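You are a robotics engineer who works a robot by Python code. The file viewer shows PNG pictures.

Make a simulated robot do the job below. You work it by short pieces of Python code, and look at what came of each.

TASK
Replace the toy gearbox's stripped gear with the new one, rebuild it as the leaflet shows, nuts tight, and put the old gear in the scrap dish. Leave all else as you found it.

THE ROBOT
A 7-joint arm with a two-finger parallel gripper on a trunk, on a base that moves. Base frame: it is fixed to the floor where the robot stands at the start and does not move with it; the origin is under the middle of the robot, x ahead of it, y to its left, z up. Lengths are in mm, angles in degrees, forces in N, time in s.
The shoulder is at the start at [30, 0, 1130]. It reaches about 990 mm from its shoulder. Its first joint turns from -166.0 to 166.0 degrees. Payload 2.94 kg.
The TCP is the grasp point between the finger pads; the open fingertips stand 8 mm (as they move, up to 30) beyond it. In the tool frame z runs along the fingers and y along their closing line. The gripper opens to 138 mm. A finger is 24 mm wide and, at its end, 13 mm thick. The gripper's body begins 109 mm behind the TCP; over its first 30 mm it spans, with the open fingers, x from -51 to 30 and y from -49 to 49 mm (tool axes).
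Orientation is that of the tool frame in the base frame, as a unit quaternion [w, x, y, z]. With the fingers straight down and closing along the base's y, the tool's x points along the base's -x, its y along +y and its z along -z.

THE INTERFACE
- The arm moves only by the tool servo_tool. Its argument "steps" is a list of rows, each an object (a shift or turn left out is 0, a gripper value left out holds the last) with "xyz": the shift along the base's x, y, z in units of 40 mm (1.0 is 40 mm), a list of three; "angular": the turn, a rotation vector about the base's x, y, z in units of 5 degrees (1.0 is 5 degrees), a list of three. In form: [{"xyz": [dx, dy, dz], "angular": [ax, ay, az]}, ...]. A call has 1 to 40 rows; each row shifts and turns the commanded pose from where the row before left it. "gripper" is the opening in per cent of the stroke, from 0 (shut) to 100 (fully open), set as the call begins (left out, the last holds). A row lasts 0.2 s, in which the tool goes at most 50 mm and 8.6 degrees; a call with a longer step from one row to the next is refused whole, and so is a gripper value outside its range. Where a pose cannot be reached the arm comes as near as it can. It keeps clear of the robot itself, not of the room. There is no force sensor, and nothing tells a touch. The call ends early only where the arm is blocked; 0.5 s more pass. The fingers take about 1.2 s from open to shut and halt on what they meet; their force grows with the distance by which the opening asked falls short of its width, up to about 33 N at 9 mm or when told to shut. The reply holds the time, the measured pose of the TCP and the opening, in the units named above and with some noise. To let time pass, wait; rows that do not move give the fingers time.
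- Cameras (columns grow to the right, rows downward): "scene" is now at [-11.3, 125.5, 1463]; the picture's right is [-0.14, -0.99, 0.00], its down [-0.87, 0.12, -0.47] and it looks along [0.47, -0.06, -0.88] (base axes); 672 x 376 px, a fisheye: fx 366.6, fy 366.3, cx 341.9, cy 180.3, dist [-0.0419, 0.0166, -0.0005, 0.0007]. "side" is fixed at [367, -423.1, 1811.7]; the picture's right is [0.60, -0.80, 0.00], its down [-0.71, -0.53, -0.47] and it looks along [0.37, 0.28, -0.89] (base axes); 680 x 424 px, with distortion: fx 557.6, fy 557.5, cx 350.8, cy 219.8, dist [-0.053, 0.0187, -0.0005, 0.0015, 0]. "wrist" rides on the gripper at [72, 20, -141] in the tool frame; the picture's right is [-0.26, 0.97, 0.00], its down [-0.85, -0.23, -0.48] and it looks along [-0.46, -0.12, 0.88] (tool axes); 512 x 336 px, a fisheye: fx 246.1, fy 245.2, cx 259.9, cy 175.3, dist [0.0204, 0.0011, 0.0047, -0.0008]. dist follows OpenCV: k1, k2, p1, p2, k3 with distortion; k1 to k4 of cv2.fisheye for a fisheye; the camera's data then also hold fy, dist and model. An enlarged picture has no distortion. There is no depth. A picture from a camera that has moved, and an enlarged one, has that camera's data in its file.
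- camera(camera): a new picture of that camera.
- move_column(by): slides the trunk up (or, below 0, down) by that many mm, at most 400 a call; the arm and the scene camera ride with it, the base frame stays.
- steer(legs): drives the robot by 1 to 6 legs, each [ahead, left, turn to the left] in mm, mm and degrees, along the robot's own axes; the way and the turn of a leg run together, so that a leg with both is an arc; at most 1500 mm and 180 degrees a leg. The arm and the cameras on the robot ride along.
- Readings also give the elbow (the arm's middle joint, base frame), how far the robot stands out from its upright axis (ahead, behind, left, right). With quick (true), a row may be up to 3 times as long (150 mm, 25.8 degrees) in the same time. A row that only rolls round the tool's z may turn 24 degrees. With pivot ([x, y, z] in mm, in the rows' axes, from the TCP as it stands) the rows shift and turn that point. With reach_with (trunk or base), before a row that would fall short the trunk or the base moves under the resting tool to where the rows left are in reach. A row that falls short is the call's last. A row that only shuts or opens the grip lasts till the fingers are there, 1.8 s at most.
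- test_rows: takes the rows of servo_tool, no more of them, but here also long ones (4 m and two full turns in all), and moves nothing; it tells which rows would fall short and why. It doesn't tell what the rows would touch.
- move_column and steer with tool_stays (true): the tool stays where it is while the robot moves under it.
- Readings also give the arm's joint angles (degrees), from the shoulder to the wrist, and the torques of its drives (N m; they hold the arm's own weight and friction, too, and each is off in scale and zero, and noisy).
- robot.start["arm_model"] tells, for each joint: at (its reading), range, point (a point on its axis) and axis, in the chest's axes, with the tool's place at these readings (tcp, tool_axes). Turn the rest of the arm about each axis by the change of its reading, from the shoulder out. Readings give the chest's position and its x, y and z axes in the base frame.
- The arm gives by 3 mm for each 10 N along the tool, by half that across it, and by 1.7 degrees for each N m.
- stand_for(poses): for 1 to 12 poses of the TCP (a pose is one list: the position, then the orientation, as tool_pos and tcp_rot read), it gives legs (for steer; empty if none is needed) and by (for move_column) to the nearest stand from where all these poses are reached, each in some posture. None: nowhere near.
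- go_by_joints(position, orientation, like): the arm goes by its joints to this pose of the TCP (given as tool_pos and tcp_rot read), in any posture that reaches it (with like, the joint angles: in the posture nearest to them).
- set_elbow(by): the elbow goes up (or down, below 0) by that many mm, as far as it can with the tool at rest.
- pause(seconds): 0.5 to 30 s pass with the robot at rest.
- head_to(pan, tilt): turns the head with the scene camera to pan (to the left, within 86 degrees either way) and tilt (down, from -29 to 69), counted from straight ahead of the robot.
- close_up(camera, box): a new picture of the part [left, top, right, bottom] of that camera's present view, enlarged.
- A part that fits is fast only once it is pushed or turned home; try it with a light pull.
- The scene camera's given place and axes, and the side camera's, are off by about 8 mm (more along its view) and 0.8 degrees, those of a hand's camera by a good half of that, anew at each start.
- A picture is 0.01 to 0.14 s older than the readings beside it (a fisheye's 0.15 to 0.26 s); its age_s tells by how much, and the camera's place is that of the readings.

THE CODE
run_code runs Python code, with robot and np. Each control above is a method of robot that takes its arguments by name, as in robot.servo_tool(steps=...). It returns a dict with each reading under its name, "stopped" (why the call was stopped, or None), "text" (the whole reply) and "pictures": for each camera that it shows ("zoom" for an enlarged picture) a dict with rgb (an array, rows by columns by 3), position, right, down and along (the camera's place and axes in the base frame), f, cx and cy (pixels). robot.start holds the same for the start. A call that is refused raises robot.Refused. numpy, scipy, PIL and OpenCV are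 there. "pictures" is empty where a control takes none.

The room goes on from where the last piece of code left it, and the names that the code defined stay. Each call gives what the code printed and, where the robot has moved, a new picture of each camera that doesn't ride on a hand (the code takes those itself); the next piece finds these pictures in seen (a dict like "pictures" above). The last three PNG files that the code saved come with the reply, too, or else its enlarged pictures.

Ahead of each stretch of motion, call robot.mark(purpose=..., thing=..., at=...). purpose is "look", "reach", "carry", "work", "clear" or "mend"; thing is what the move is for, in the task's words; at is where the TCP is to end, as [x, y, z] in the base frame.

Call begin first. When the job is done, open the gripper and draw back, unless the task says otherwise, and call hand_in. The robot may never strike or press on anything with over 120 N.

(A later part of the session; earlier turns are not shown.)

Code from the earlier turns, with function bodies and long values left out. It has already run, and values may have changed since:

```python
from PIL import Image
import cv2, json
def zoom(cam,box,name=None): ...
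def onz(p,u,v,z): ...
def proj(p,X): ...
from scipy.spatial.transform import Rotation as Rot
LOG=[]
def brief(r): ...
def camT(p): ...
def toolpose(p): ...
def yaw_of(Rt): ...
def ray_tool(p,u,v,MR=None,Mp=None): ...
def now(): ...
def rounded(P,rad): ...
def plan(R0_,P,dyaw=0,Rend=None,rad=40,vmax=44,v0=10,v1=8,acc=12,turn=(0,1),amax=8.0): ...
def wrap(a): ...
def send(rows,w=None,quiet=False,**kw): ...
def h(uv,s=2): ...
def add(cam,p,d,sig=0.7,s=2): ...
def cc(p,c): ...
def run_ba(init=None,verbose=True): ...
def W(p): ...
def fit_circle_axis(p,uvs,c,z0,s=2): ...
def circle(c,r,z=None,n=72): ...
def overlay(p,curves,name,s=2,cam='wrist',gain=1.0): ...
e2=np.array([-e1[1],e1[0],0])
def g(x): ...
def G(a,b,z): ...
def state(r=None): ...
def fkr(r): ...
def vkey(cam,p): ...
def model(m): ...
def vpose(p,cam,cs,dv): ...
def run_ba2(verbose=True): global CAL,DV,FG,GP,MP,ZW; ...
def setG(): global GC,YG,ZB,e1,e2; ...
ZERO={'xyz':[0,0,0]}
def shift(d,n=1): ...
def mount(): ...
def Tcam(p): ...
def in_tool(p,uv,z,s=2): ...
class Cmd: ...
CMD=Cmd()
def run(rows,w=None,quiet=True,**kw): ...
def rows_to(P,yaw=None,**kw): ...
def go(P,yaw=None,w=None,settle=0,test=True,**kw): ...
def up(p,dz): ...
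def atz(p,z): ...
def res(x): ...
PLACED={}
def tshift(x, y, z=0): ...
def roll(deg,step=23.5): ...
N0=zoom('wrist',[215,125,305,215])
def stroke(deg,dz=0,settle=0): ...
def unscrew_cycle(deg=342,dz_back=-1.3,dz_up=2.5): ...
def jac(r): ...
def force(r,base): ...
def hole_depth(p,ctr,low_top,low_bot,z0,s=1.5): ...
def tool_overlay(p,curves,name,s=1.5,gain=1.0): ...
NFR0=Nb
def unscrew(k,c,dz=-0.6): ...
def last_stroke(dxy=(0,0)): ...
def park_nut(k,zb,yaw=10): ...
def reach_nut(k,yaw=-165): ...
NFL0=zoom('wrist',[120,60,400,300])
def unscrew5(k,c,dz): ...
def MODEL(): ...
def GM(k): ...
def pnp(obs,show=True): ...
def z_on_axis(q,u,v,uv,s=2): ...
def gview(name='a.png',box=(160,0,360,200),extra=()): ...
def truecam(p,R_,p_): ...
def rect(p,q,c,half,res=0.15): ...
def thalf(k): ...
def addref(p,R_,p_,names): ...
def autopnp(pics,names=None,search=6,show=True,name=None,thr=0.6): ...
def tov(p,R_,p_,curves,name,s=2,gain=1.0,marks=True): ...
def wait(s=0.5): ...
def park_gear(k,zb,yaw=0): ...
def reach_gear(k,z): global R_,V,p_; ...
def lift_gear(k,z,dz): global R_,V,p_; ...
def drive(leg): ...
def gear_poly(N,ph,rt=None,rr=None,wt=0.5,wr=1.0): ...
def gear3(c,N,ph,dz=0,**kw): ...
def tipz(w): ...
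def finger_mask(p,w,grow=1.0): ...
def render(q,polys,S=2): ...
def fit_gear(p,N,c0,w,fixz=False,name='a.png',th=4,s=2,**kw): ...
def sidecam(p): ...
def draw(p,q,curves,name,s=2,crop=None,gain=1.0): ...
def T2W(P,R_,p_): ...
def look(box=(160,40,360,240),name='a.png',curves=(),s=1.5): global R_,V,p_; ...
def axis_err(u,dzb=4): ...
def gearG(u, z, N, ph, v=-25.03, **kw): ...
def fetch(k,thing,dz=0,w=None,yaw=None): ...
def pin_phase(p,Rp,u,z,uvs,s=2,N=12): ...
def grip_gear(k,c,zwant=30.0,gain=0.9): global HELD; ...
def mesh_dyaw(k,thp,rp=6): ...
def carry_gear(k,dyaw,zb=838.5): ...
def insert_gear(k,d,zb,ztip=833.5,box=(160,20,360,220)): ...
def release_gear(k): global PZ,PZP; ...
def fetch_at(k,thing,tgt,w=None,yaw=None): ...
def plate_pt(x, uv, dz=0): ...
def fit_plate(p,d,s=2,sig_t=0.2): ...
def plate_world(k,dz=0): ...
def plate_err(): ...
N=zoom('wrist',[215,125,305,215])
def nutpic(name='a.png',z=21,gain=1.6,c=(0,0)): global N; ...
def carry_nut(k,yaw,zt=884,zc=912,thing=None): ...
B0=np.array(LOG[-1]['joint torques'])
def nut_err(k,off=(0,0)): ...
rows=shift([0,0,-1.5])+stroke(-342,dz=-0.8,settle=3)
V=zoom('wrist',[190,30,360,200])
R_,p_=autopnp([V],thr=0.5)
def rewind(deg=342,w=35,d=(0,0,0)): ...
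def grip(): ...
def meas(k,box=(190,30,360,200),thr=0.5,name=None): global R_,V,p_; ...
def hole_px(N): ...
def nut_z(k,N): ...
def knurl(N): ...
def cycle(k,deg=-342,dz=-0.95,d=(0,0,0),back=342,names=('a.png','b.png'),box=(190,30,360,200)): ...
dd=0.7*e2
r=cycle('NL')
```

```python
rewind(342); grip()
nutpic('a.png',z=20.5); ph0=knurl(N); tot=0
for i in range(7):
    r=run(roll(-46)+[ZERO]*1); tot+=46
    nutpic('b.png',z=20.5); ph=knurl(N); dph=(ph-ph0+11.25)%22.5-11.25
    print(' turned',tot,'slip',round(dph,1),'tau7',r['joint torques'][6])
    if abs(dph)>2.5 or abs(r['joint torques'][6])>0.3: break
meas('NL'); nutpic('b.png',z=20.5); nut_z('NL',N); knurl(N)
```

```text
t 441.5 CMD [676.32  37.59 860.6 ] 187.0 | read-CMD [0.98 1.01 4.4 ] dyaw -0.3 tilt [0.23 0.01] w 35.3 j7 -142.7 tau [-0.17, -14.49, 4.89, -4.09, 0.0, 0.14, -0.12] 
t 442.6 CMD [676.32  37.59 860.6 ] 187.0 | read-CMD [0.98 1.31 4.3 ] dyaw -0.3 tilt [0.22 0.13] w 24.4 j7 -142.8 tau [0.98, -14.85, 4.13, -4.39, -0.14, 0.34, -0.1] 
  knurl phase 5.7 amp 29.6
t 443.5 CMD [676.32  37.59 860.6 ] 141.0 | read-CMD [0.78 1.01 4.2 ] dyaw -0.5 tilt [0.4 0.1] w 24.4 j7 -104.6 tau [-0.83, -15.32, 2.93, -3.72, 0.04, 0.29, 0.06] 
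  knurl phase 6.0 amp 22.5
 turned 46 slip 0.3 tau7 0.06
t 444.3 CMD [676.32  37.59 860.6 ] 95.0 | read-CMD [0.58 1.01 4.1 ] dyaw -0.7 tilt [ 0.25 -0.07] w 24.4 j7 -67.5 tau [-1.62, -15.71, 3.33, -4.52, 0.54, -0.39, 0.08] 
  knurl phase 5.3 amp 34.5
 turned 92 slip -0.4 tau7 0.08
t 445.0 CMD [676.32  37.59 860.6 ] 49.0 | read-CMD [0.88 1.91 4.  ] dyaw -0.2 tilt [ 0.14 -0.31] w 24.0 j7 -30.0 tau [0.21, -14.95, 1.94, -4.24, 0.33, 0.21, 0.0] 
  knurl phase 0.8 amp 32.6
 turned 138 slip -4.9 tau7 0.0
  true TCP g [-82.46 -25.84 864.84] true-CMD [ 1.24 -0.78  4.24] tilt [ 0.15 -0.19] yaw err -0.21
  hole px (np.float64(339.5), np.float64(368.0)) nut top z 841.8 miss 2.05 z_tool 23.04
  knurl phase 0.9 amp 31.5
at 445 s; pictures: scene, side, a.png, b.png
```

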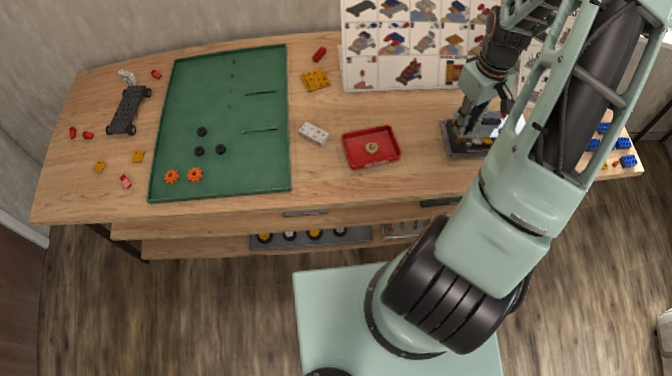

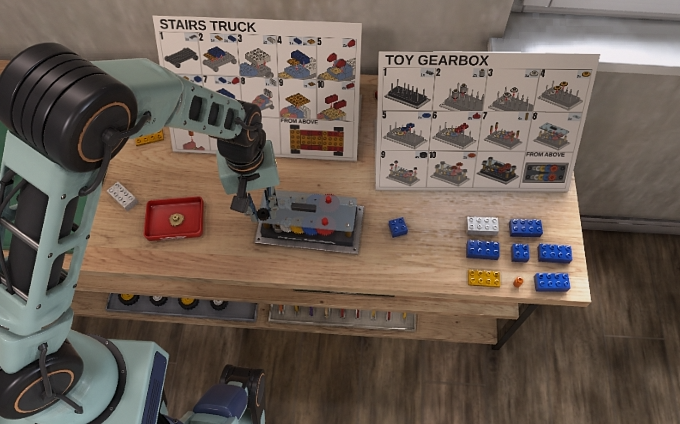

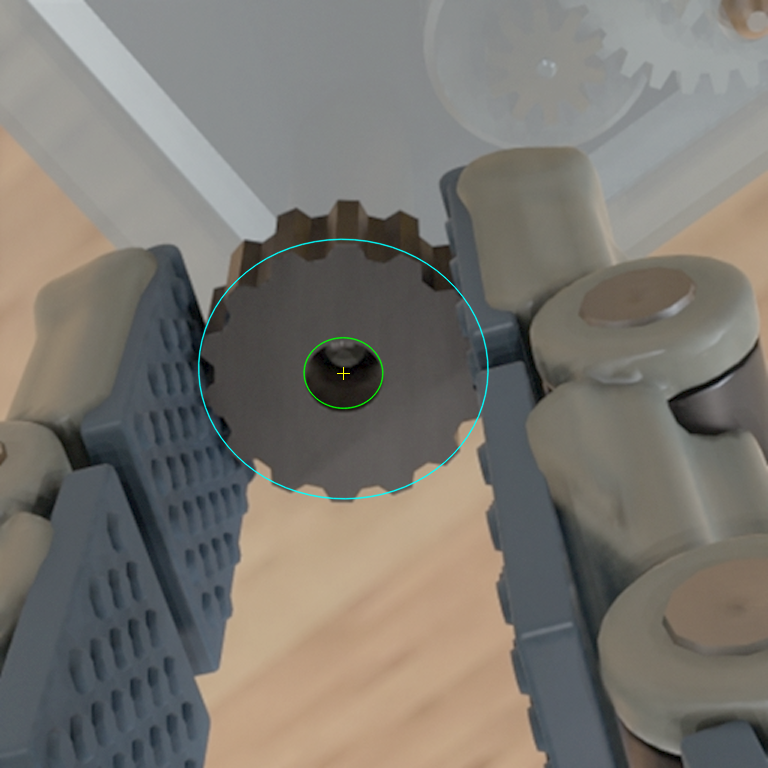

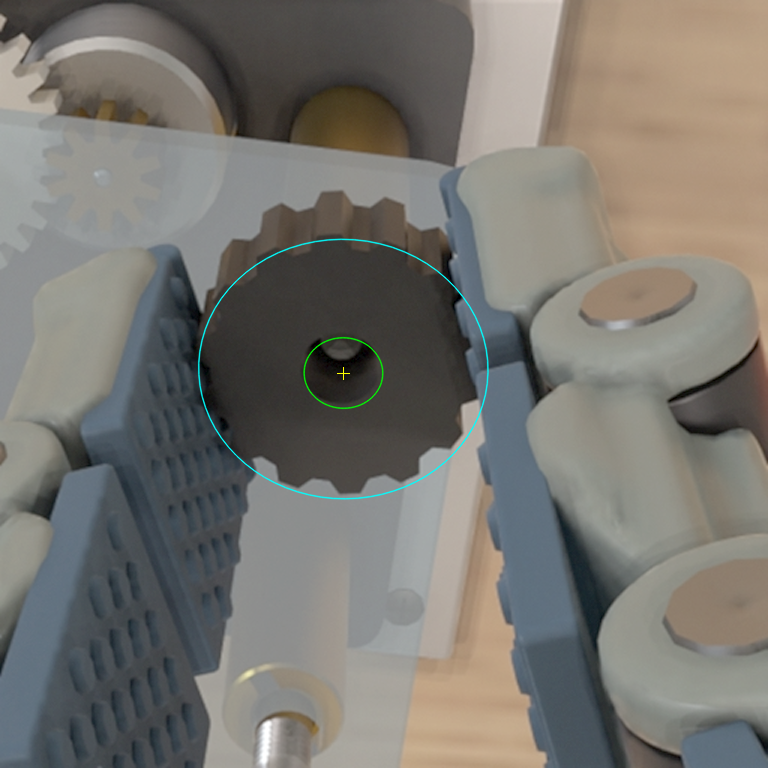

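```python
ph0=knurl(N)
r=run(roll(-33,11.5)+[ZERO]*2)
nutpic('b.png',z=20.5); ph=knurl(N); print('slip',(ph-ph0+11.25)%22.5-11.25, r['joint torques'][6])
```

```text
knurl phase 0.9 amp 31.5
t 446.1 CMD [676.32  37.59 860.6 ] 16.0 | read-CMD [0.78 1.51 4.  ] dyaw -0.3 tilt [0. 0.] w 24.3 j7 -4.8 tau [-0.31, -15.59, -0.22, -4.33, 0.26, 0.34, 0.11] 
  knurl phase -1.0 amp 42.4
slip -1.831623519502065 0.11
at 446 s; pictures: scene, side, b.png
```

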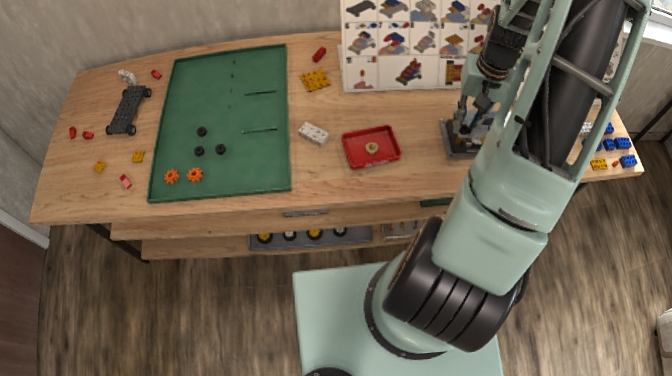

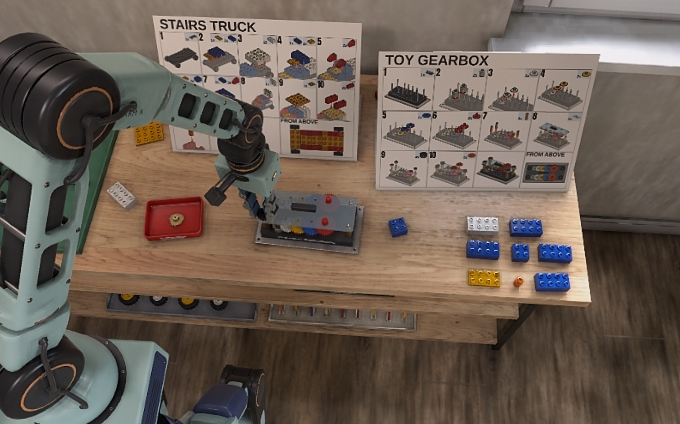

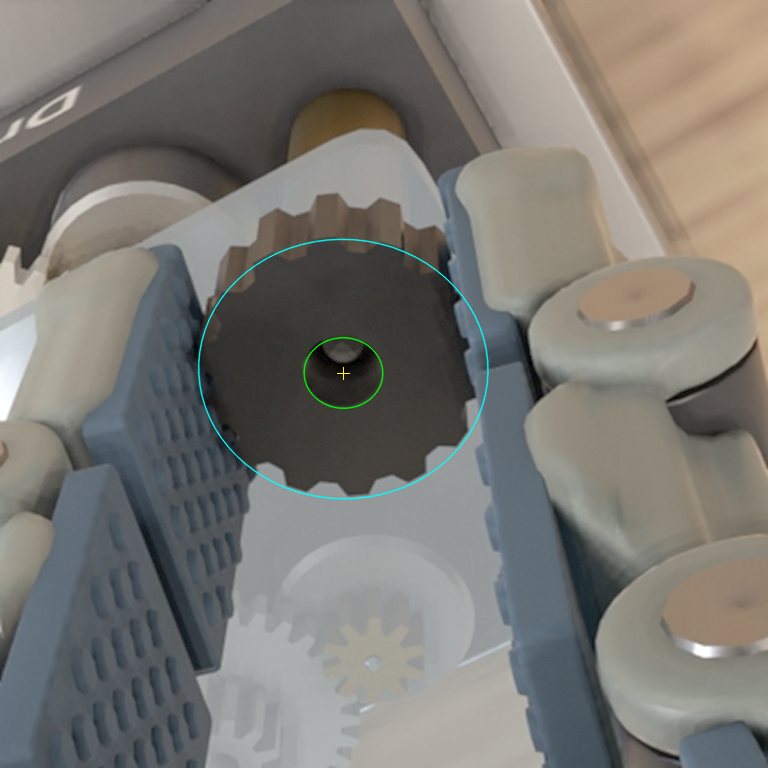

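```python
ph0=knurl(N); Nold=N
r=run(roll(-10,10)+[ZERO]*2)
nutpic('b.png',z=20.5); ph=knurl(N); print('slip',(ph-ph0+11.25)%22.5-11.25, r['joint torques'][6])
```

```text
knurl phase -1.0 amp 42.4
t 446.8 CMD [676.32  37.59 860.6 ] 6.0 | read-CMD [0.88 1.41 3.9 ] dyaw -0.0 tilt [0. 0.] w 24.3 j7 2.8 tau [-0.33, -14.68, -0.51, -4.24, 0.35, 0.11, 0.28] 
  knurl phase -1.6 amp 44.2
slip -0.5782925513548598 0.28
at 447 s; pictures: scene, side, b.png
```

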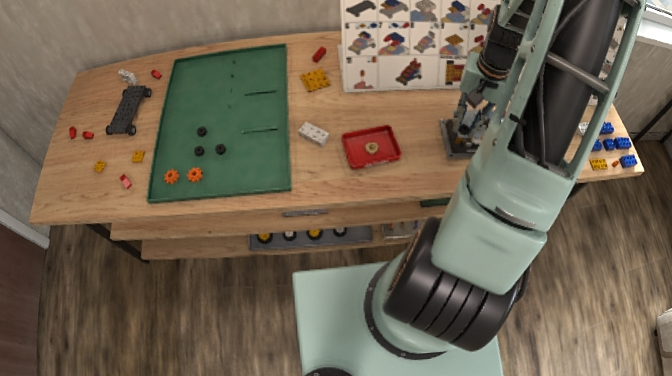

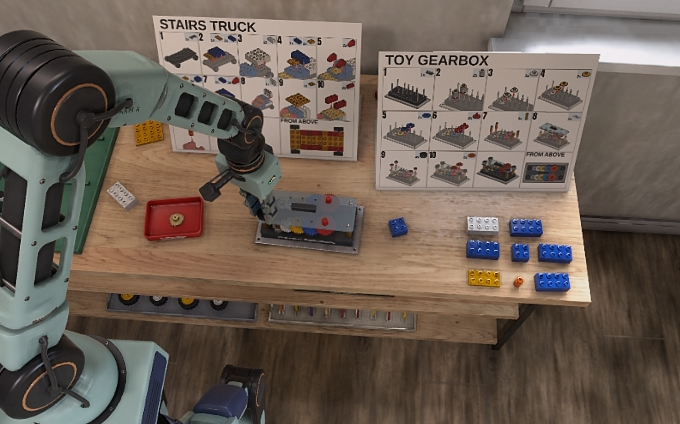

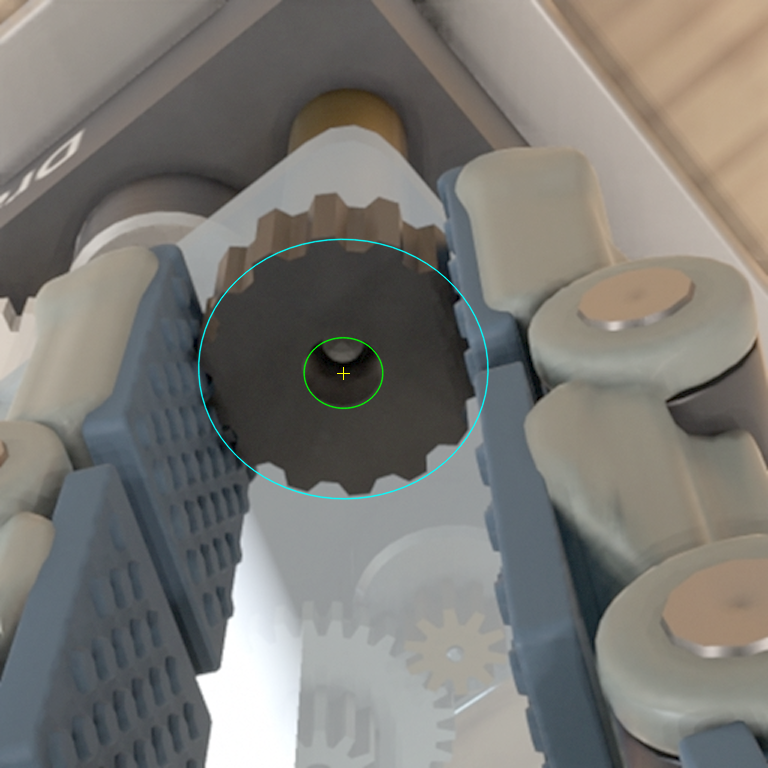

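```python
for i in range(6):
    ph0=ph
    r=run(roll(-14,14)+[ZERO]*1)
    nutpic('b.png',z=20.5); ph=knurl(N); sl=(ph-ph0+18)%22.5-18; print('slip',round(sl,1), r['joint torques'][6])
    if sl<-6 or r['joint torques'][6]>0.7: break
```

```text
t 447.4 CMD [676.32  37.59 860.6 ] -8.0 | read-CMD [0.88 1.41 3.9 ] dyaw -0.0 tilt [-0.12 -0.11] w 24.3 j7 13.7 tau [-1.18, -15.19, 1.31, -4.89, 0.67, -0.13, 0.22] 
  knurl phase -1.3 amp 72.8
slip 0.2 0.22
t 448.0 CMD [676.32  37.59 860.6 ] -22.0 | read-CMD [0.98 1.31 3.9 ] dyaw -0.1 tilt [0. 0.] w 24.3 j7 24.5 tau [-0.48, -15.42, -0.18, -4.46, 0.49, 0.12, 0.23] 
  knurl phase -3.1 amp 39.4
slip -1.8 0.23
t 448.5 CMD [676.32  37.59 860.6 ] -36.0 | read-CMD [2.18 1.61 4.3 ] dyaw 0.1 tilt [-0.25 -0.04] w 24.3 j7 35.1 tau [-0.96, -16.49, -0.42, -4.13, 0.55, 0.05, 0.23] 
  knurl phase -4.5 amp 43.8
slip -1.4 0.23
t 449.1 CMD [676.32  37.59 860.6 ] -50.0 | read-CMD [0.18 1.71 4.1 ] dyaw -0.1 tilt [-0.26 -0.01] w 24.3 j7 45.9 tau [-1.47, -16.74, -0.61, -4.81, 0.62, -0.47, 0.21] 
  knurl phase 5.6 amp 40.4
slip -12.4 0.21
at 449 s; pictures: scene, side, b.png
```

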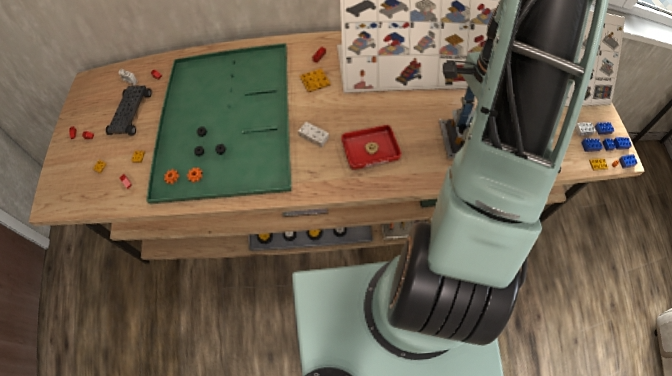

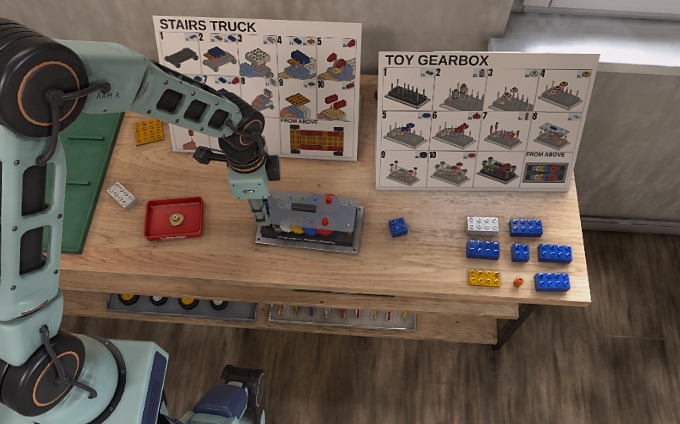

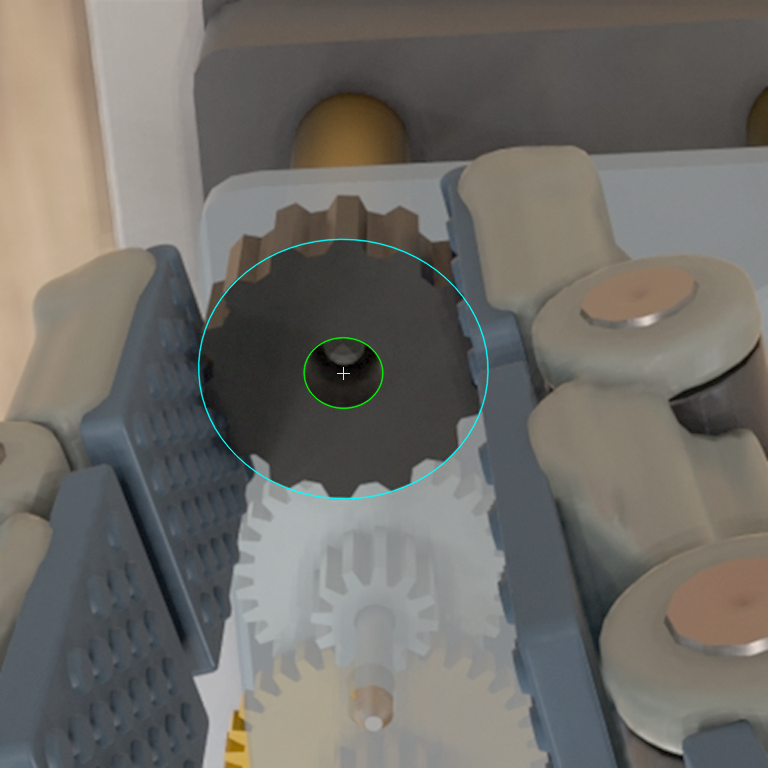

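```python
for i in range(2):
    ph0=ph
    r=run(roll(-14,14)+[ZERO]*1)
    nutpic('b.png',z=20.5); ph=knurl(N); sl=(ph-ph0+18)%22.5-18; print('slip',round(sl,1), r['joint torques'][6])
def holecrop(P):
    uv=hole_px(P); im=cv2.resize(np.ascontiguousarray(P['rgb']).astype(np.uint8),None,fx=1.5,fy=1.5,interpolation=cv2.INTER_CUBIC)
    c=cv2.getRectSubPix(im,(100,100),(float(uv[0]),float(uv[1]))); c=cv2.resize(c,None,fx=3,fy=3,interpolation=cv2.INTER_CUBIC)
    return (255*np.clip(c/120.,0,1)**0.6).astype(np.uint8)
L=[N]+[P for P in (N0,NFR0,NFL0) if abs(P['f']-N['f'])<5]; print(len(L),[round(P['f']) for P in (N,N0,NFR0,NFL0)])
Image.fromarray(np.hstack([holecrop(P) for P in L])).save('a.png')
```

```text
t 449.9 CMD [676.32  37.59 860.6 ] -64.0 | read-CMD [0.28 1.31 4.1 ] dyaw -0.3 tilt [-0.45  0.15] w 24.3 j7 56.7 tau [-1.13, -16.35, -0.69, -5.56, 0.68, -0.33, 0.27] 
  knurl phase -0.0 amp 43.1
slip -5.6 0.27
t 450.6 CMD [676.32  37.59 860.6 ] -78.0 | read-CMD [0.08 1.51 4.  ] dyaw -0.6 tilt [0. 0.] w 24.3 j7 68.0 tau [-0.38, -16.58, -0.7, -5.84, 0.61, -0.51, 0.03] 
  knurl phase -8.3 amp 36.4
slip -8.3 0.03
2 [1364, 1364, 366, 366]
at 451 s; pictures: scene, side, b.png, a.png
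```

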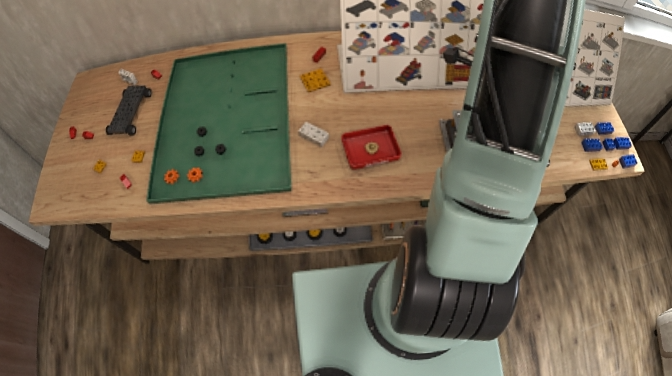

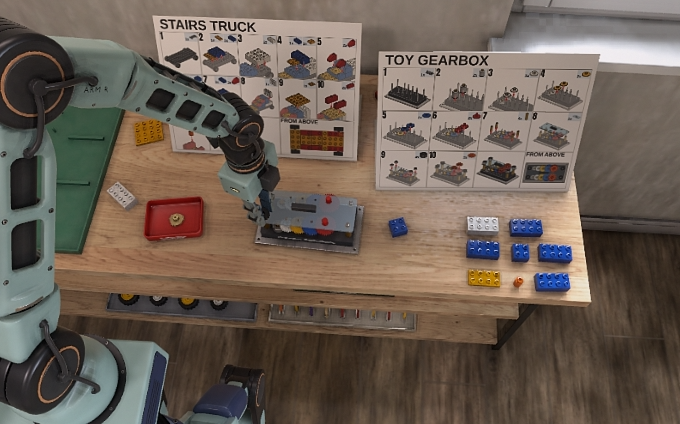

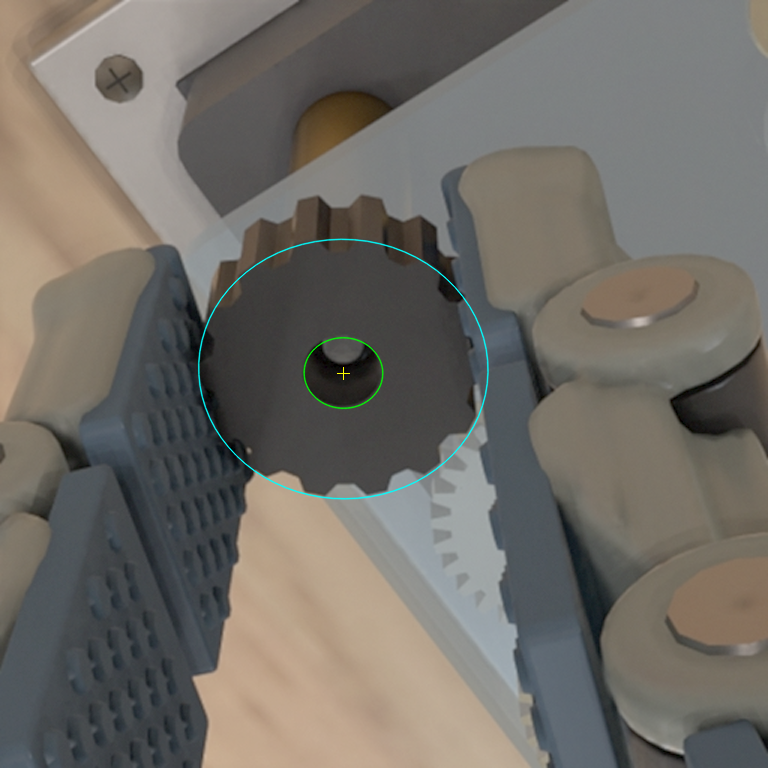

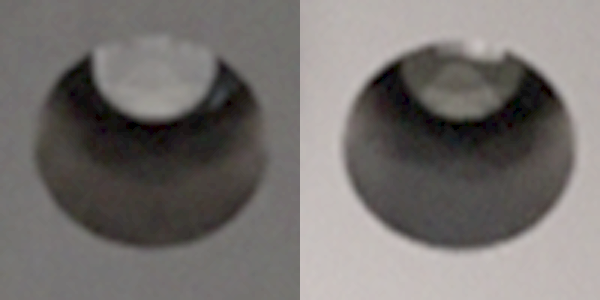

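```python
for i in range(4):
    ph0=ph
    r=run(roll(-15,15)+[ZERO]*1)
    nutpic('b.png',z=20.5); ph=knurl(N); sl=(ph-ph0+19)%22.5-19; print('slip',round(sl,1), r['joint torques'][6])
    if sl<-13.5 and i>0 and last<-13.5: break
    last=sl
```

```text
t 451.1 CMD [676.32  37.59 860.6 ] -93.0 | read-CMD [-0.42  2.71  3.2 ] dyaw 0.0 tilt [-0.24  0.09] w 24.3 j7 79.5 tau [-0.33, -16.24, -2.01, -5.22, 0.61, -0.44, 0.23] 
  knurl phase 7.2 amp 39.5
slip -6.9 0.23
t 451.7 CMD [676.32  37.59 860.6 ] -108.0 | read-CMD [-0.22  2.21  3.1 ] dyaw -0.4 tilt [-0.19 -0.13] w 24.3 j7 91.8 tau [-0.21, -15.28, -2.74, -4.89, 0.18, -0.18, 0.1] 
  knurl phase -8.5 amp 46.4
slip -15.8 0.1
t 452.2 CMD [676.32  37.59 860.6 ] -123.0 | read-CMD [1.08 1.01 3.2 ] dyaw 0.2 tilt [0. 0.] w 24.3 j7 102.8 tau [0.05, -15.93, -3.21, -4.6, 0.31, 0.0, 0.23] 
  knurl phase 6.7 amp 39.0
slip -7.3 0.23
t 452.7 CMD [676.32  37.59 860.6 ] -138.0 | read-CMD [1.18 0.81 3.2 ] dyaw -0.2 tilt [-0.11 -0.04] w 24.3 j7 116.5 tau [-0.19, -15.31, -2.92, -4.24, 0.27, 0.03, 0.13] 
  knurl phase -4.3 amp 38.8
slip -11.0 0.13
at 453 s; pictures: scene, side, b.png
```

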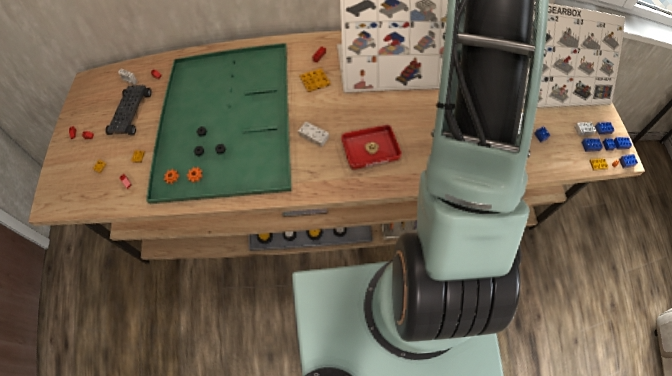

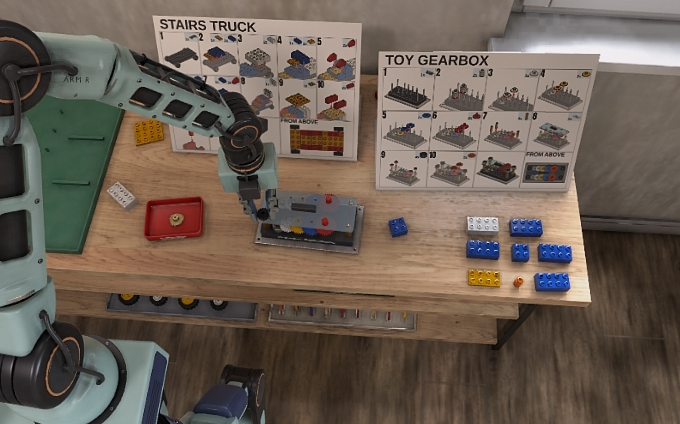

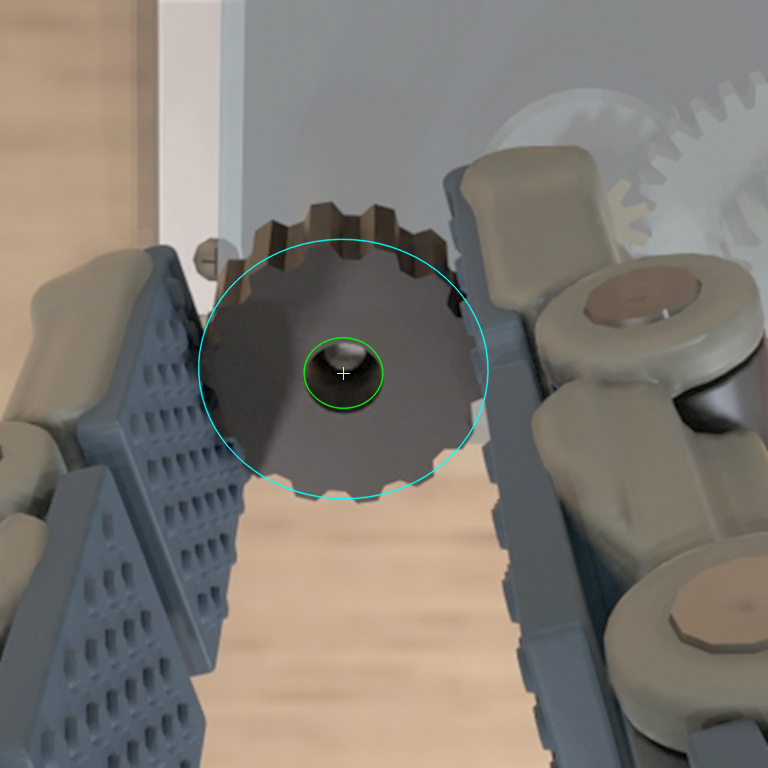

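```python
def face(P,uv=None,res=0.1,half=11,z=20.5):
    uv=uv or hole_px(P); c=in_tool(P,uv,z,1.5); q=Tcam(P); a=np.arange(-half,half+1e-6,res); A,B=np.meshgrid(a,a)
    X=np.stack([c[0]+A,c[1]+B,np.full(A.shape,z)],-1); u=proj(q,X.reshape(-1,3)).reshape(A.shape+(2,)).astype(np.float32)
    im=np.ascontiguousarray(P['rgb']).astype(np.float32).mean(2); F=cv2.remap(im,u[...,0],u[...,1],cv2.INTER_CUBIC)
    m=((np.hypot(A,B)>4.2)&(np.hypot(A,B)<10.2)).astype(np.float32)
    F=np.log(F+5); lo=cv2.GaussianBlur(F*m,(0,0),7)/np.maximum(cv2.GaussianBlur(m,(0,0),7),1e-3)
    return (cv2.GaussianBlur((F-lo)*m,(0,0),1.2))*m,m
def streak(F,m):
    out=[]; angs=np.arange(0,180,1.0); n=F.shape[0]
    for a in angs:
        M=cv2.getRotationMatrix2D((n/2-.5,n/2-.5),a,1); f=cv2.warpAffine(F,M,(n,n)); w=cv2.warpAffine(m,M,(n,n))
        s=f.sum(0); out.append((s**2/np.maximum(w.sum(0),20)).sum())
    out=np.array(out); return angs[out.argmax()],out.max()/np.median(out)
Ps=[zoom('wrist',[215,125,305,215]) for _ in range(4)]
uv=hole_px(Ps[0]); Fs=[face(P,uv) for P in Ps]; Fn=np.mean([f for f,_ in Fs],0); m=Fs[0][1]
Fo,_=face(Nold); F0,_=face(N0)
print(streak(Fn,m),streak(Fo,m),streak(F0,m)); [knurl(P) for P in Ps[:2]]; knurl(Nold)
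Image.fromarray(np.clip(128+cv2.resize(np.hstack([Fn,Fo,F0]),None,fx=2,fy=2)*3000,0,255).astype(np.uint8)).save('a.png')
```

```text
(np.float64(118.0), np.float32(10.842765)) (np.float64(92.0), np.float32(7.555701)) (np.float64(110.0), np.float32(11.515504))
  knurl phase -4.3 amp 40.0
  knurl phase -4.3 amp 37.2
  knurl phase -1.0 amp 42.4
at 453 s; pictures: a.png
```

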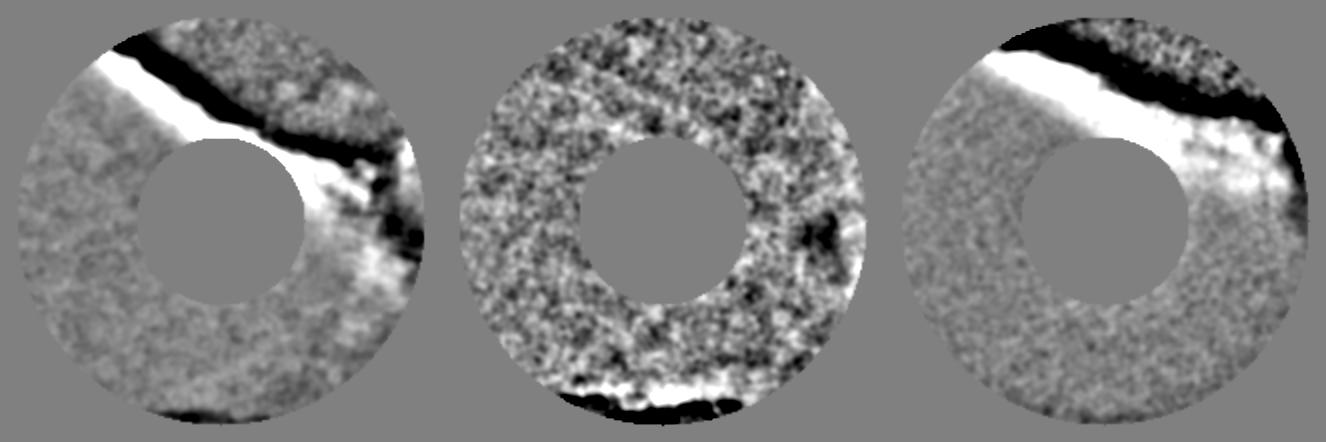

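```python
L=[]
for nm in ['N0','N1','N1b','N2','N3','N5','Nb']:
    P=globals()[nm]; Rt,pt=toolpose(P); print(nm,round(P['f']),'yaw',round(yaw_of(Rt),1),g(pt).round(1),{k:P[k] for k in P if k in('time_s','age_s')})
    if abs(P['f']-1364)<5: knurl(P)
    L.append(cv2.resize(np.ascontiguousarray(P['rgb']).astype(np.uint8),(384,384)))
L.append(L[0]*0)
Image.fromarray(np.vstack([np.hstack(L[:4]),np.hstack(L[4:])])).save('a.png')
for r in LOG:
    if r['time_s']<125 and r['time_s']>55: 
        q=r['tcp_rot']; Rr=Rot.from_quat([q[1],q[2],q[3],q[0]]).as_matrix(); print(r['time_s'],g(np.array(r['tool_pos'])).round(1),round(yaw_of(Rr),1),r['gripper_width'],r['joint torques'][6])
```

```text
N0 1364 yaw -150.1 [ 84.6 -24.2 866.4] {'age_s': 0.208}
  knurl phase 8.1 amp 36.6
N1 1364 yaw 171.9 [ 83.9 -25.4 866.9] {'age_s': 0.204}
  knurl phase 9.6 amp 41.1
N1b 457 yaw 171.9 [ 83.9 -25.4 866.9] {'age_s': 0.204}
N2 1364 yaw 171.9 [ 83.9 -25.3 866.9] {'age_s': 0.204}
  knurl phase 10.0 amp 44.3
N3 1364 yaw 171.9 [ 84.4 -24.2 867.8] {'age_s': 0.193}
  knurl phase 3.3 amp 39.3
N5 1364 yaw 9.9 [-636.4   -8.   807.2] {'age_s': 0.204}
  knurl phase 5.8 amp 9.2
Nb 366 yaw -165.3 [ 85.9  27.1 867.1] {'age_s': 0.211}
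57.6 [ 84.  -24.9 868.9] 171.9 24.2 -0.01
58.4 [ 83.4 -25.2 869.6] 171.9 34.3 -0.01
62.0 [ 83.9 -24.7 869.2] -170.4 34.3 -0.12
62.8 [ 83.9 -24.4 869.2] -170.2 24.2 -0.07
66.5 [ 83.6 -24.2 870. ] 171.9 24.2 -0.04
67.2 [ 84.8 -24.7 871.5] 171.9 34.3 0.01
70.8 [ 83.8 -26.4 869.9] -170.5 34.3 -0.1
71.5 [ 83.9 -26.3 869.9] -170.4 24.2 -0.08
75.2 [ 84.9 -25.8 872.8] 172.0 24.2 -0.01
76.2 [ 83.5 -26.1 889.6] 171.7 24.2 -0.09
82.0 [-636.8   -9.7  807.4] 9.9 24.2 -0.09
82.6 [-636.9   -9.4  797.5] 9.9 24.2 0.04
83.3 [-636.8   -9.4  796.8] 9.9 36.2 -0.06
89.5 [ 84.4  25.2 865.5] -165.2 36.2 -0.05
90.1 [ 83.4  25.1 864.6] -165.2 36.2 -0.09
90.9 [ 83.3  24.  865.1] -165.3 24.5 -0.07
94.5 [ 84.   23.5 865.3] 176.9 24.5 -0.09
95.3 [ 82.2  24.8 865.8] 176.9 33.9 -0.08
99.1 [ 81.9  24.  865.7] -165.3 33.9 -0.06
99.8 [ 83.2  23.  865.6] -165.4 24.6 0.06
103.5 [ 83.   22.5 866.1] 176.8 24.6 -0.04
104.0 [ 82.3  22.7 867.3] 176.8 33.5 0.0
107.7 [ 81.6  23.2 866.8] -165.3 33.5 -0.12
108.4 [ 82.8  22.4 867.4] -165.3 23.9 -0.14
112.1 [ 82.8  23.4 868.5] 177.0 23.9 -0.08
112.6 [ 82.4  22.8 866.7] 176.8 34.4 -0.03
116.2 [ 81.9  24.2 866.9] -165.4 34.0 -0.04
116.9 [ 83.2  22.7 867.1] -165.5 24.5 -0.11
120.5 [ 83.6  22.  868. ] 176.9 24.5 -0.1
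121.1 [ 82.2  24.4 870.4] 176.6 34.2 0.0
124.6 [ 83.2  23.  868.4] -165.4 34.2 -0.07
at 453 s; pictures: a.png
```

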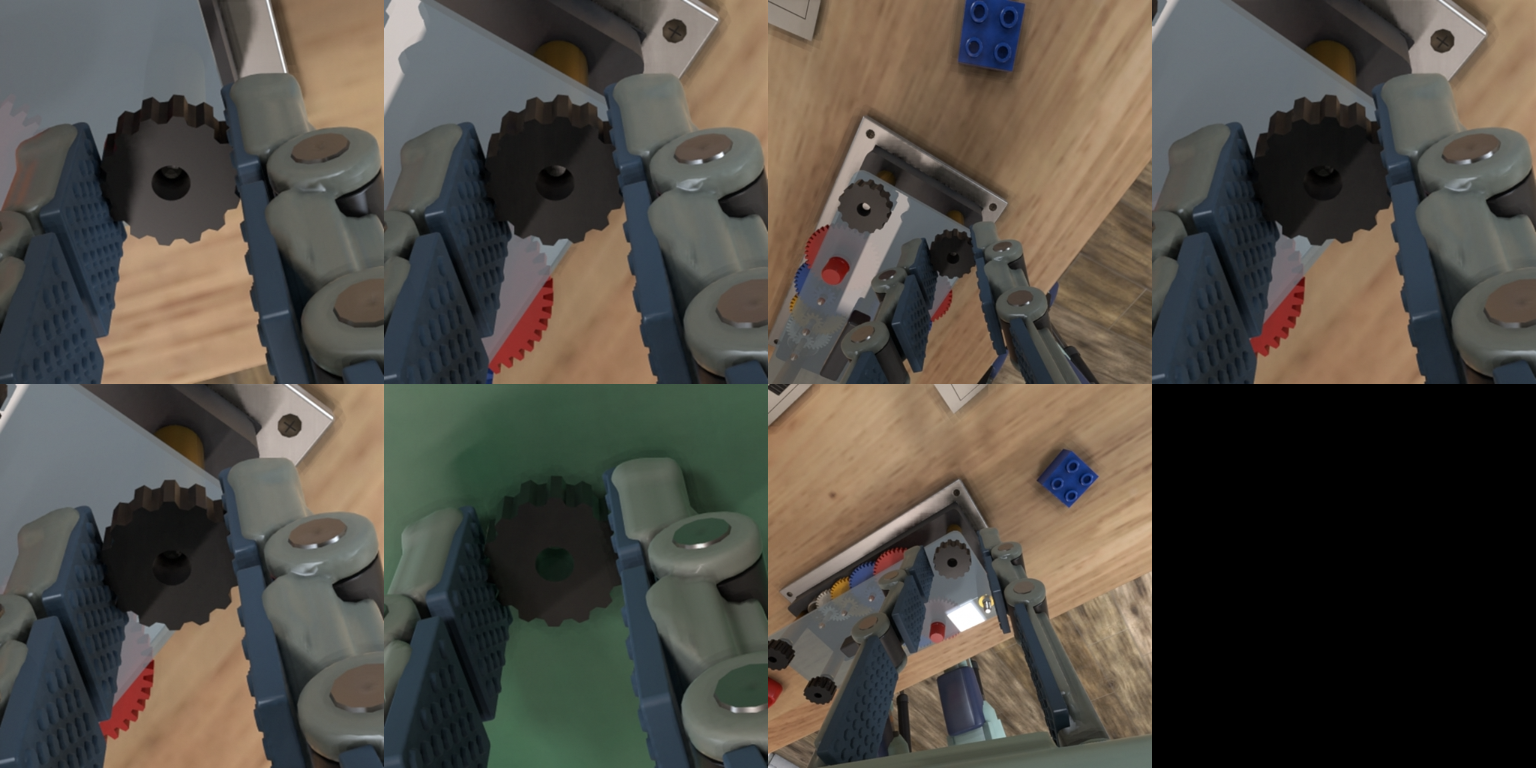

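```python
def leave_and_fetch(thing_done,k,thing,tgt,w=38,yaw=None,zc=912):
    robot.mark(purpose='clear',thing=thing_done,at=list(map(float,atz(CMD.p,zc))))
    run([ZERO]*2,w=w)
    robot.mark(purpose='reach',thing=thing,at=list(map(float,tgt)))
    return go([atz(CMD.p,zc),atz(tgt,868),tgt],yaw=PLACED[k][1] if yaw is None else yaw,rad=[24,50],vmax=48,v1=2,acc=8,v0=8,turn=(0.05,0.9),settle=3)
tgt=atz(PLACED['nutFR'][0]+np.array([-0.3,-1.6,0.0]),794.6)
r=leave_and_fetch('near left nut','nutFR','far right nut',tgt,w=37)
nutpic('a.png'); uv=hole_px(N); print(uv,in_tool(N,uv,21,1.5))
S=zoom('side',[250,170,370,270],'b.png')
```

```text
t 453.4 CMD [676.32  37.59 860.6 ] -138.0 | read-CMD [1.28 0.81 3.2 ] dyaw -0.3 tilt [-0.11 -0.04] w 37.1 j7 116.6 tau [-0.14, -14.86, -2.77, -4.22, 0.07, 0.06, -0.04] 
t 459.3 CMD [382.69 569.05 794.6 ] 10.0 | read-CMD [0.21 1.45 5.2 ] dyaw -0.5 tilt [-0.22 -0.13] w 37.1 j7 70.7 tau [-0.22, -22.54, 0.39, -5.06, 0.0, -0.01, -0.01] 
(np.float64(338.5), np.float64(342.0)) [ 2.71  0.37 21.  ]
at 459 s; pictures: scene, side, a.png, b.png
```

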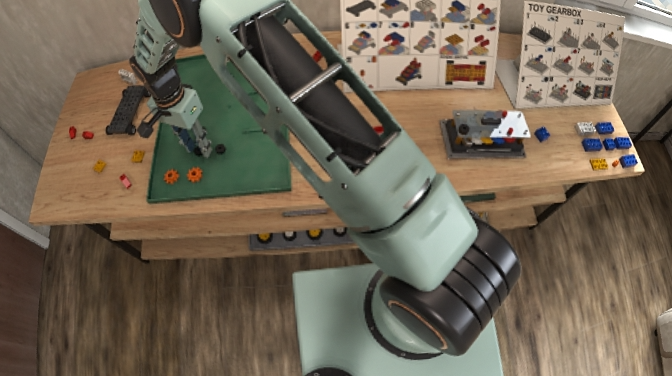

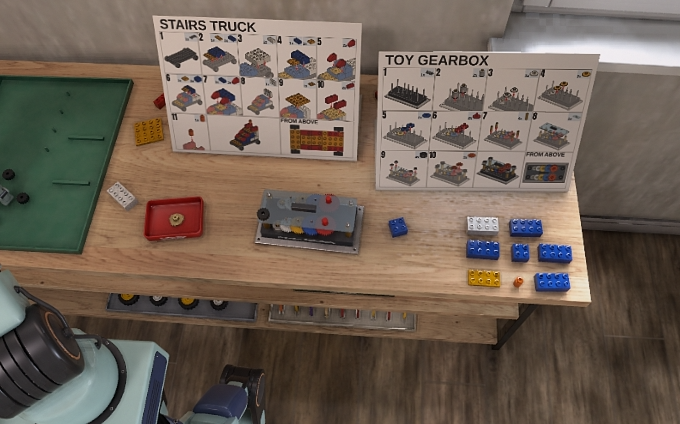

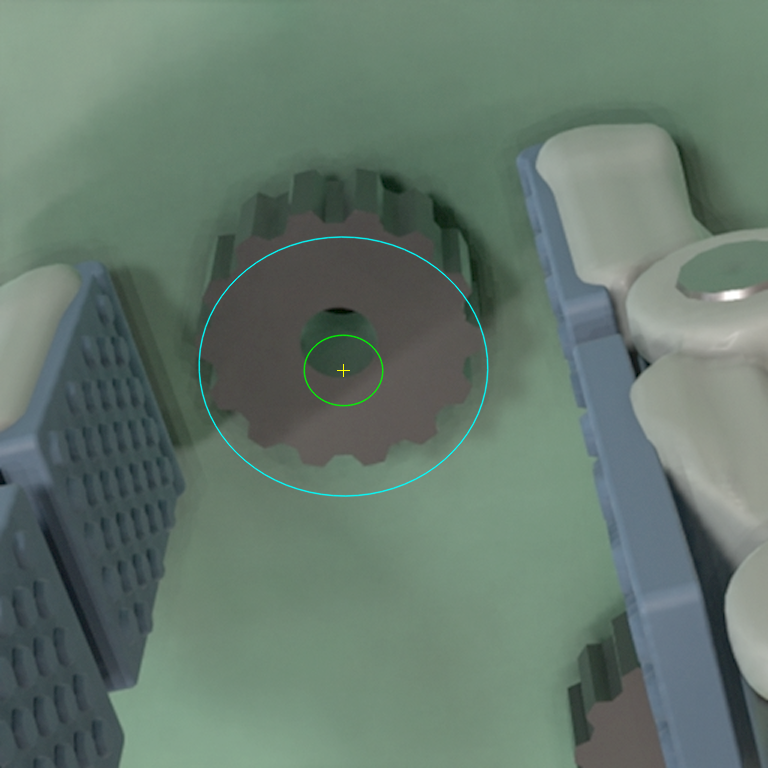

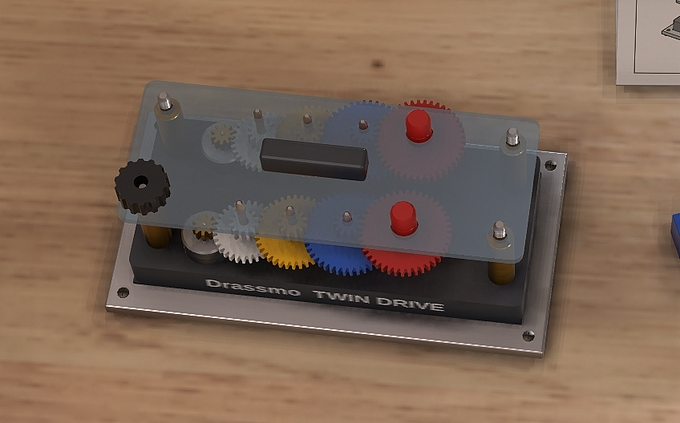

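```python
o=in_tool(N,uv,22,1.5); print(o)
r=run(shift(tshift(0.9*o[0],0.9*o[1],-0.9),2)+[ZERO]*1)
r=run([ZERO]*3,w=10)
nutpic('a.png'); uv=hole_px(N); print(uv,in_tool(N,uv,21,1.5))
```

```text
[ 2.26  0.22 22.  ]
t 460.1 CMD [380.65 568.9  793.7 ] 10.0 | read-CMD [1.25 1.8  5.4 ] dyaw -0.5 tilt [-0.22 -0.13] w 37.1 j7 70.9 tau [-0.31, -22.2, 0.43, -5.29, 0.08, -0.03, -0.02] 
t 461.3 CMD [380.65 568.9  793.7 ] 10.0 | read-CMD [1.15 1.8  5.4 ] dyaw -0.5 tilt [-0.22 -0.13] w 24.1 j7 70.9 tau [-0.31, -22.23, 0.76, -5.53, 0.0, 0.09, -0.05] 
(np.float64(345.0), np.float64(371.5)) [-0.16  0.13 21.  ]
at 461 s; pictures: scene, side, a.png
```

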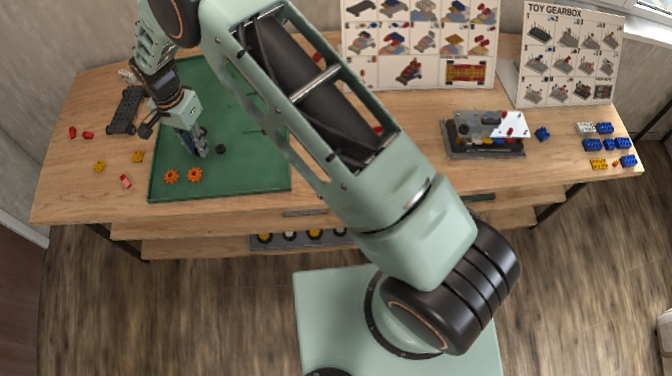

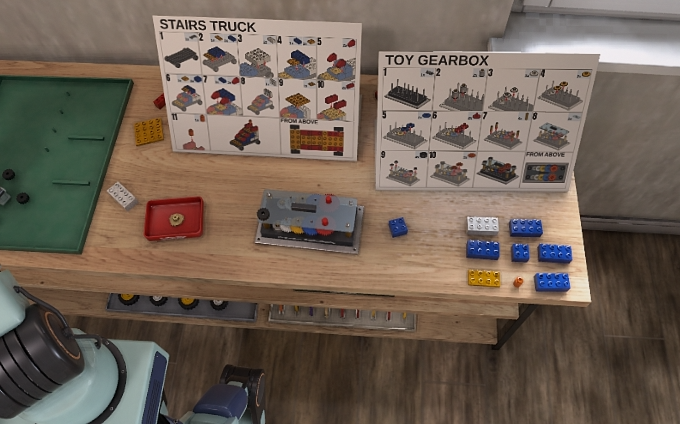

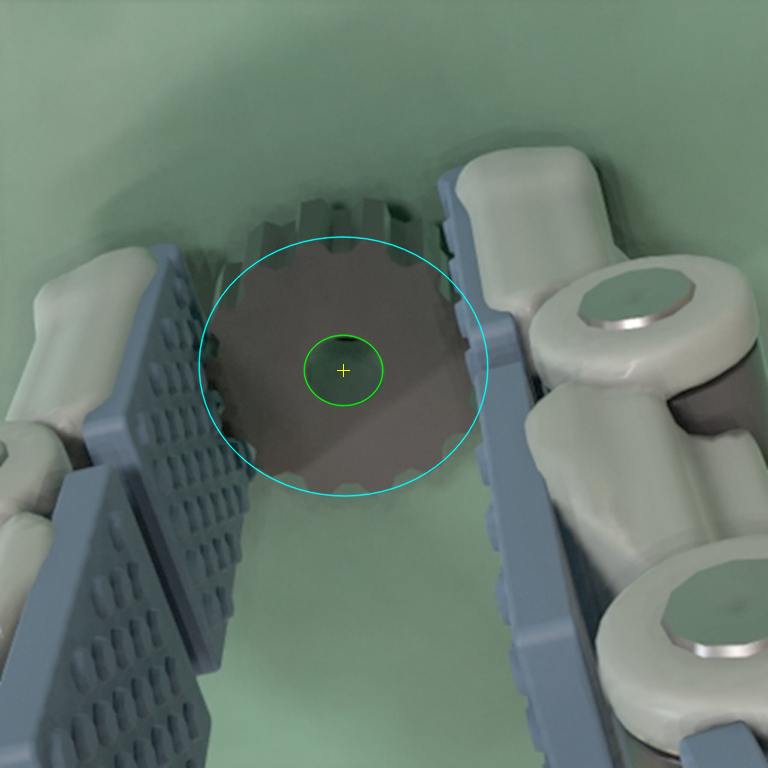

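```python
ERR=np.array([1.5,1.3,4.5])
r=carry_nut('FR',177)
B0=np.array(r['joint torques'])
V=zoom('wrist',[140,20,360,240]); 
try: R_,p_=autopnp([V],thr=0.5)
except Exception as ex: print(ex); R_,p_=toolpose(V)
tov(V,R_,p_,[],'a.png',s=2); e=nut_err('FR')
```

```text
t 467.6 CMD [803.98 -82.68 879.5 ] 177.0 | read-CMD [1.22 0.78 5.  ] dyaw -0.7 tilt [ 0. -0.] w 24.1 j7 -160.2 tau [-0.3, -19.86, 5.08, -5.41, 0.13, 0.09, -0.04] 
used ['baseFL', 'knot', 'pinF1', 'pinN3', 'scrFL', 'scrFR']
PnP TCP g [ 83.8   25.54 884.13] yaw-YG 146.1 tilt [-0.04 -0.01] | true-CMD [1.78 1.82 4.63] cam err [ 0.66 -0.37  0.08 -0.   -0.01  0.02] maxres px 0.52
nut bottom g [ 83.79  25.51 849.13] to go [-0.25 -0.52 -9.81]
at 468 s; pictures: scene, side, a.png
```

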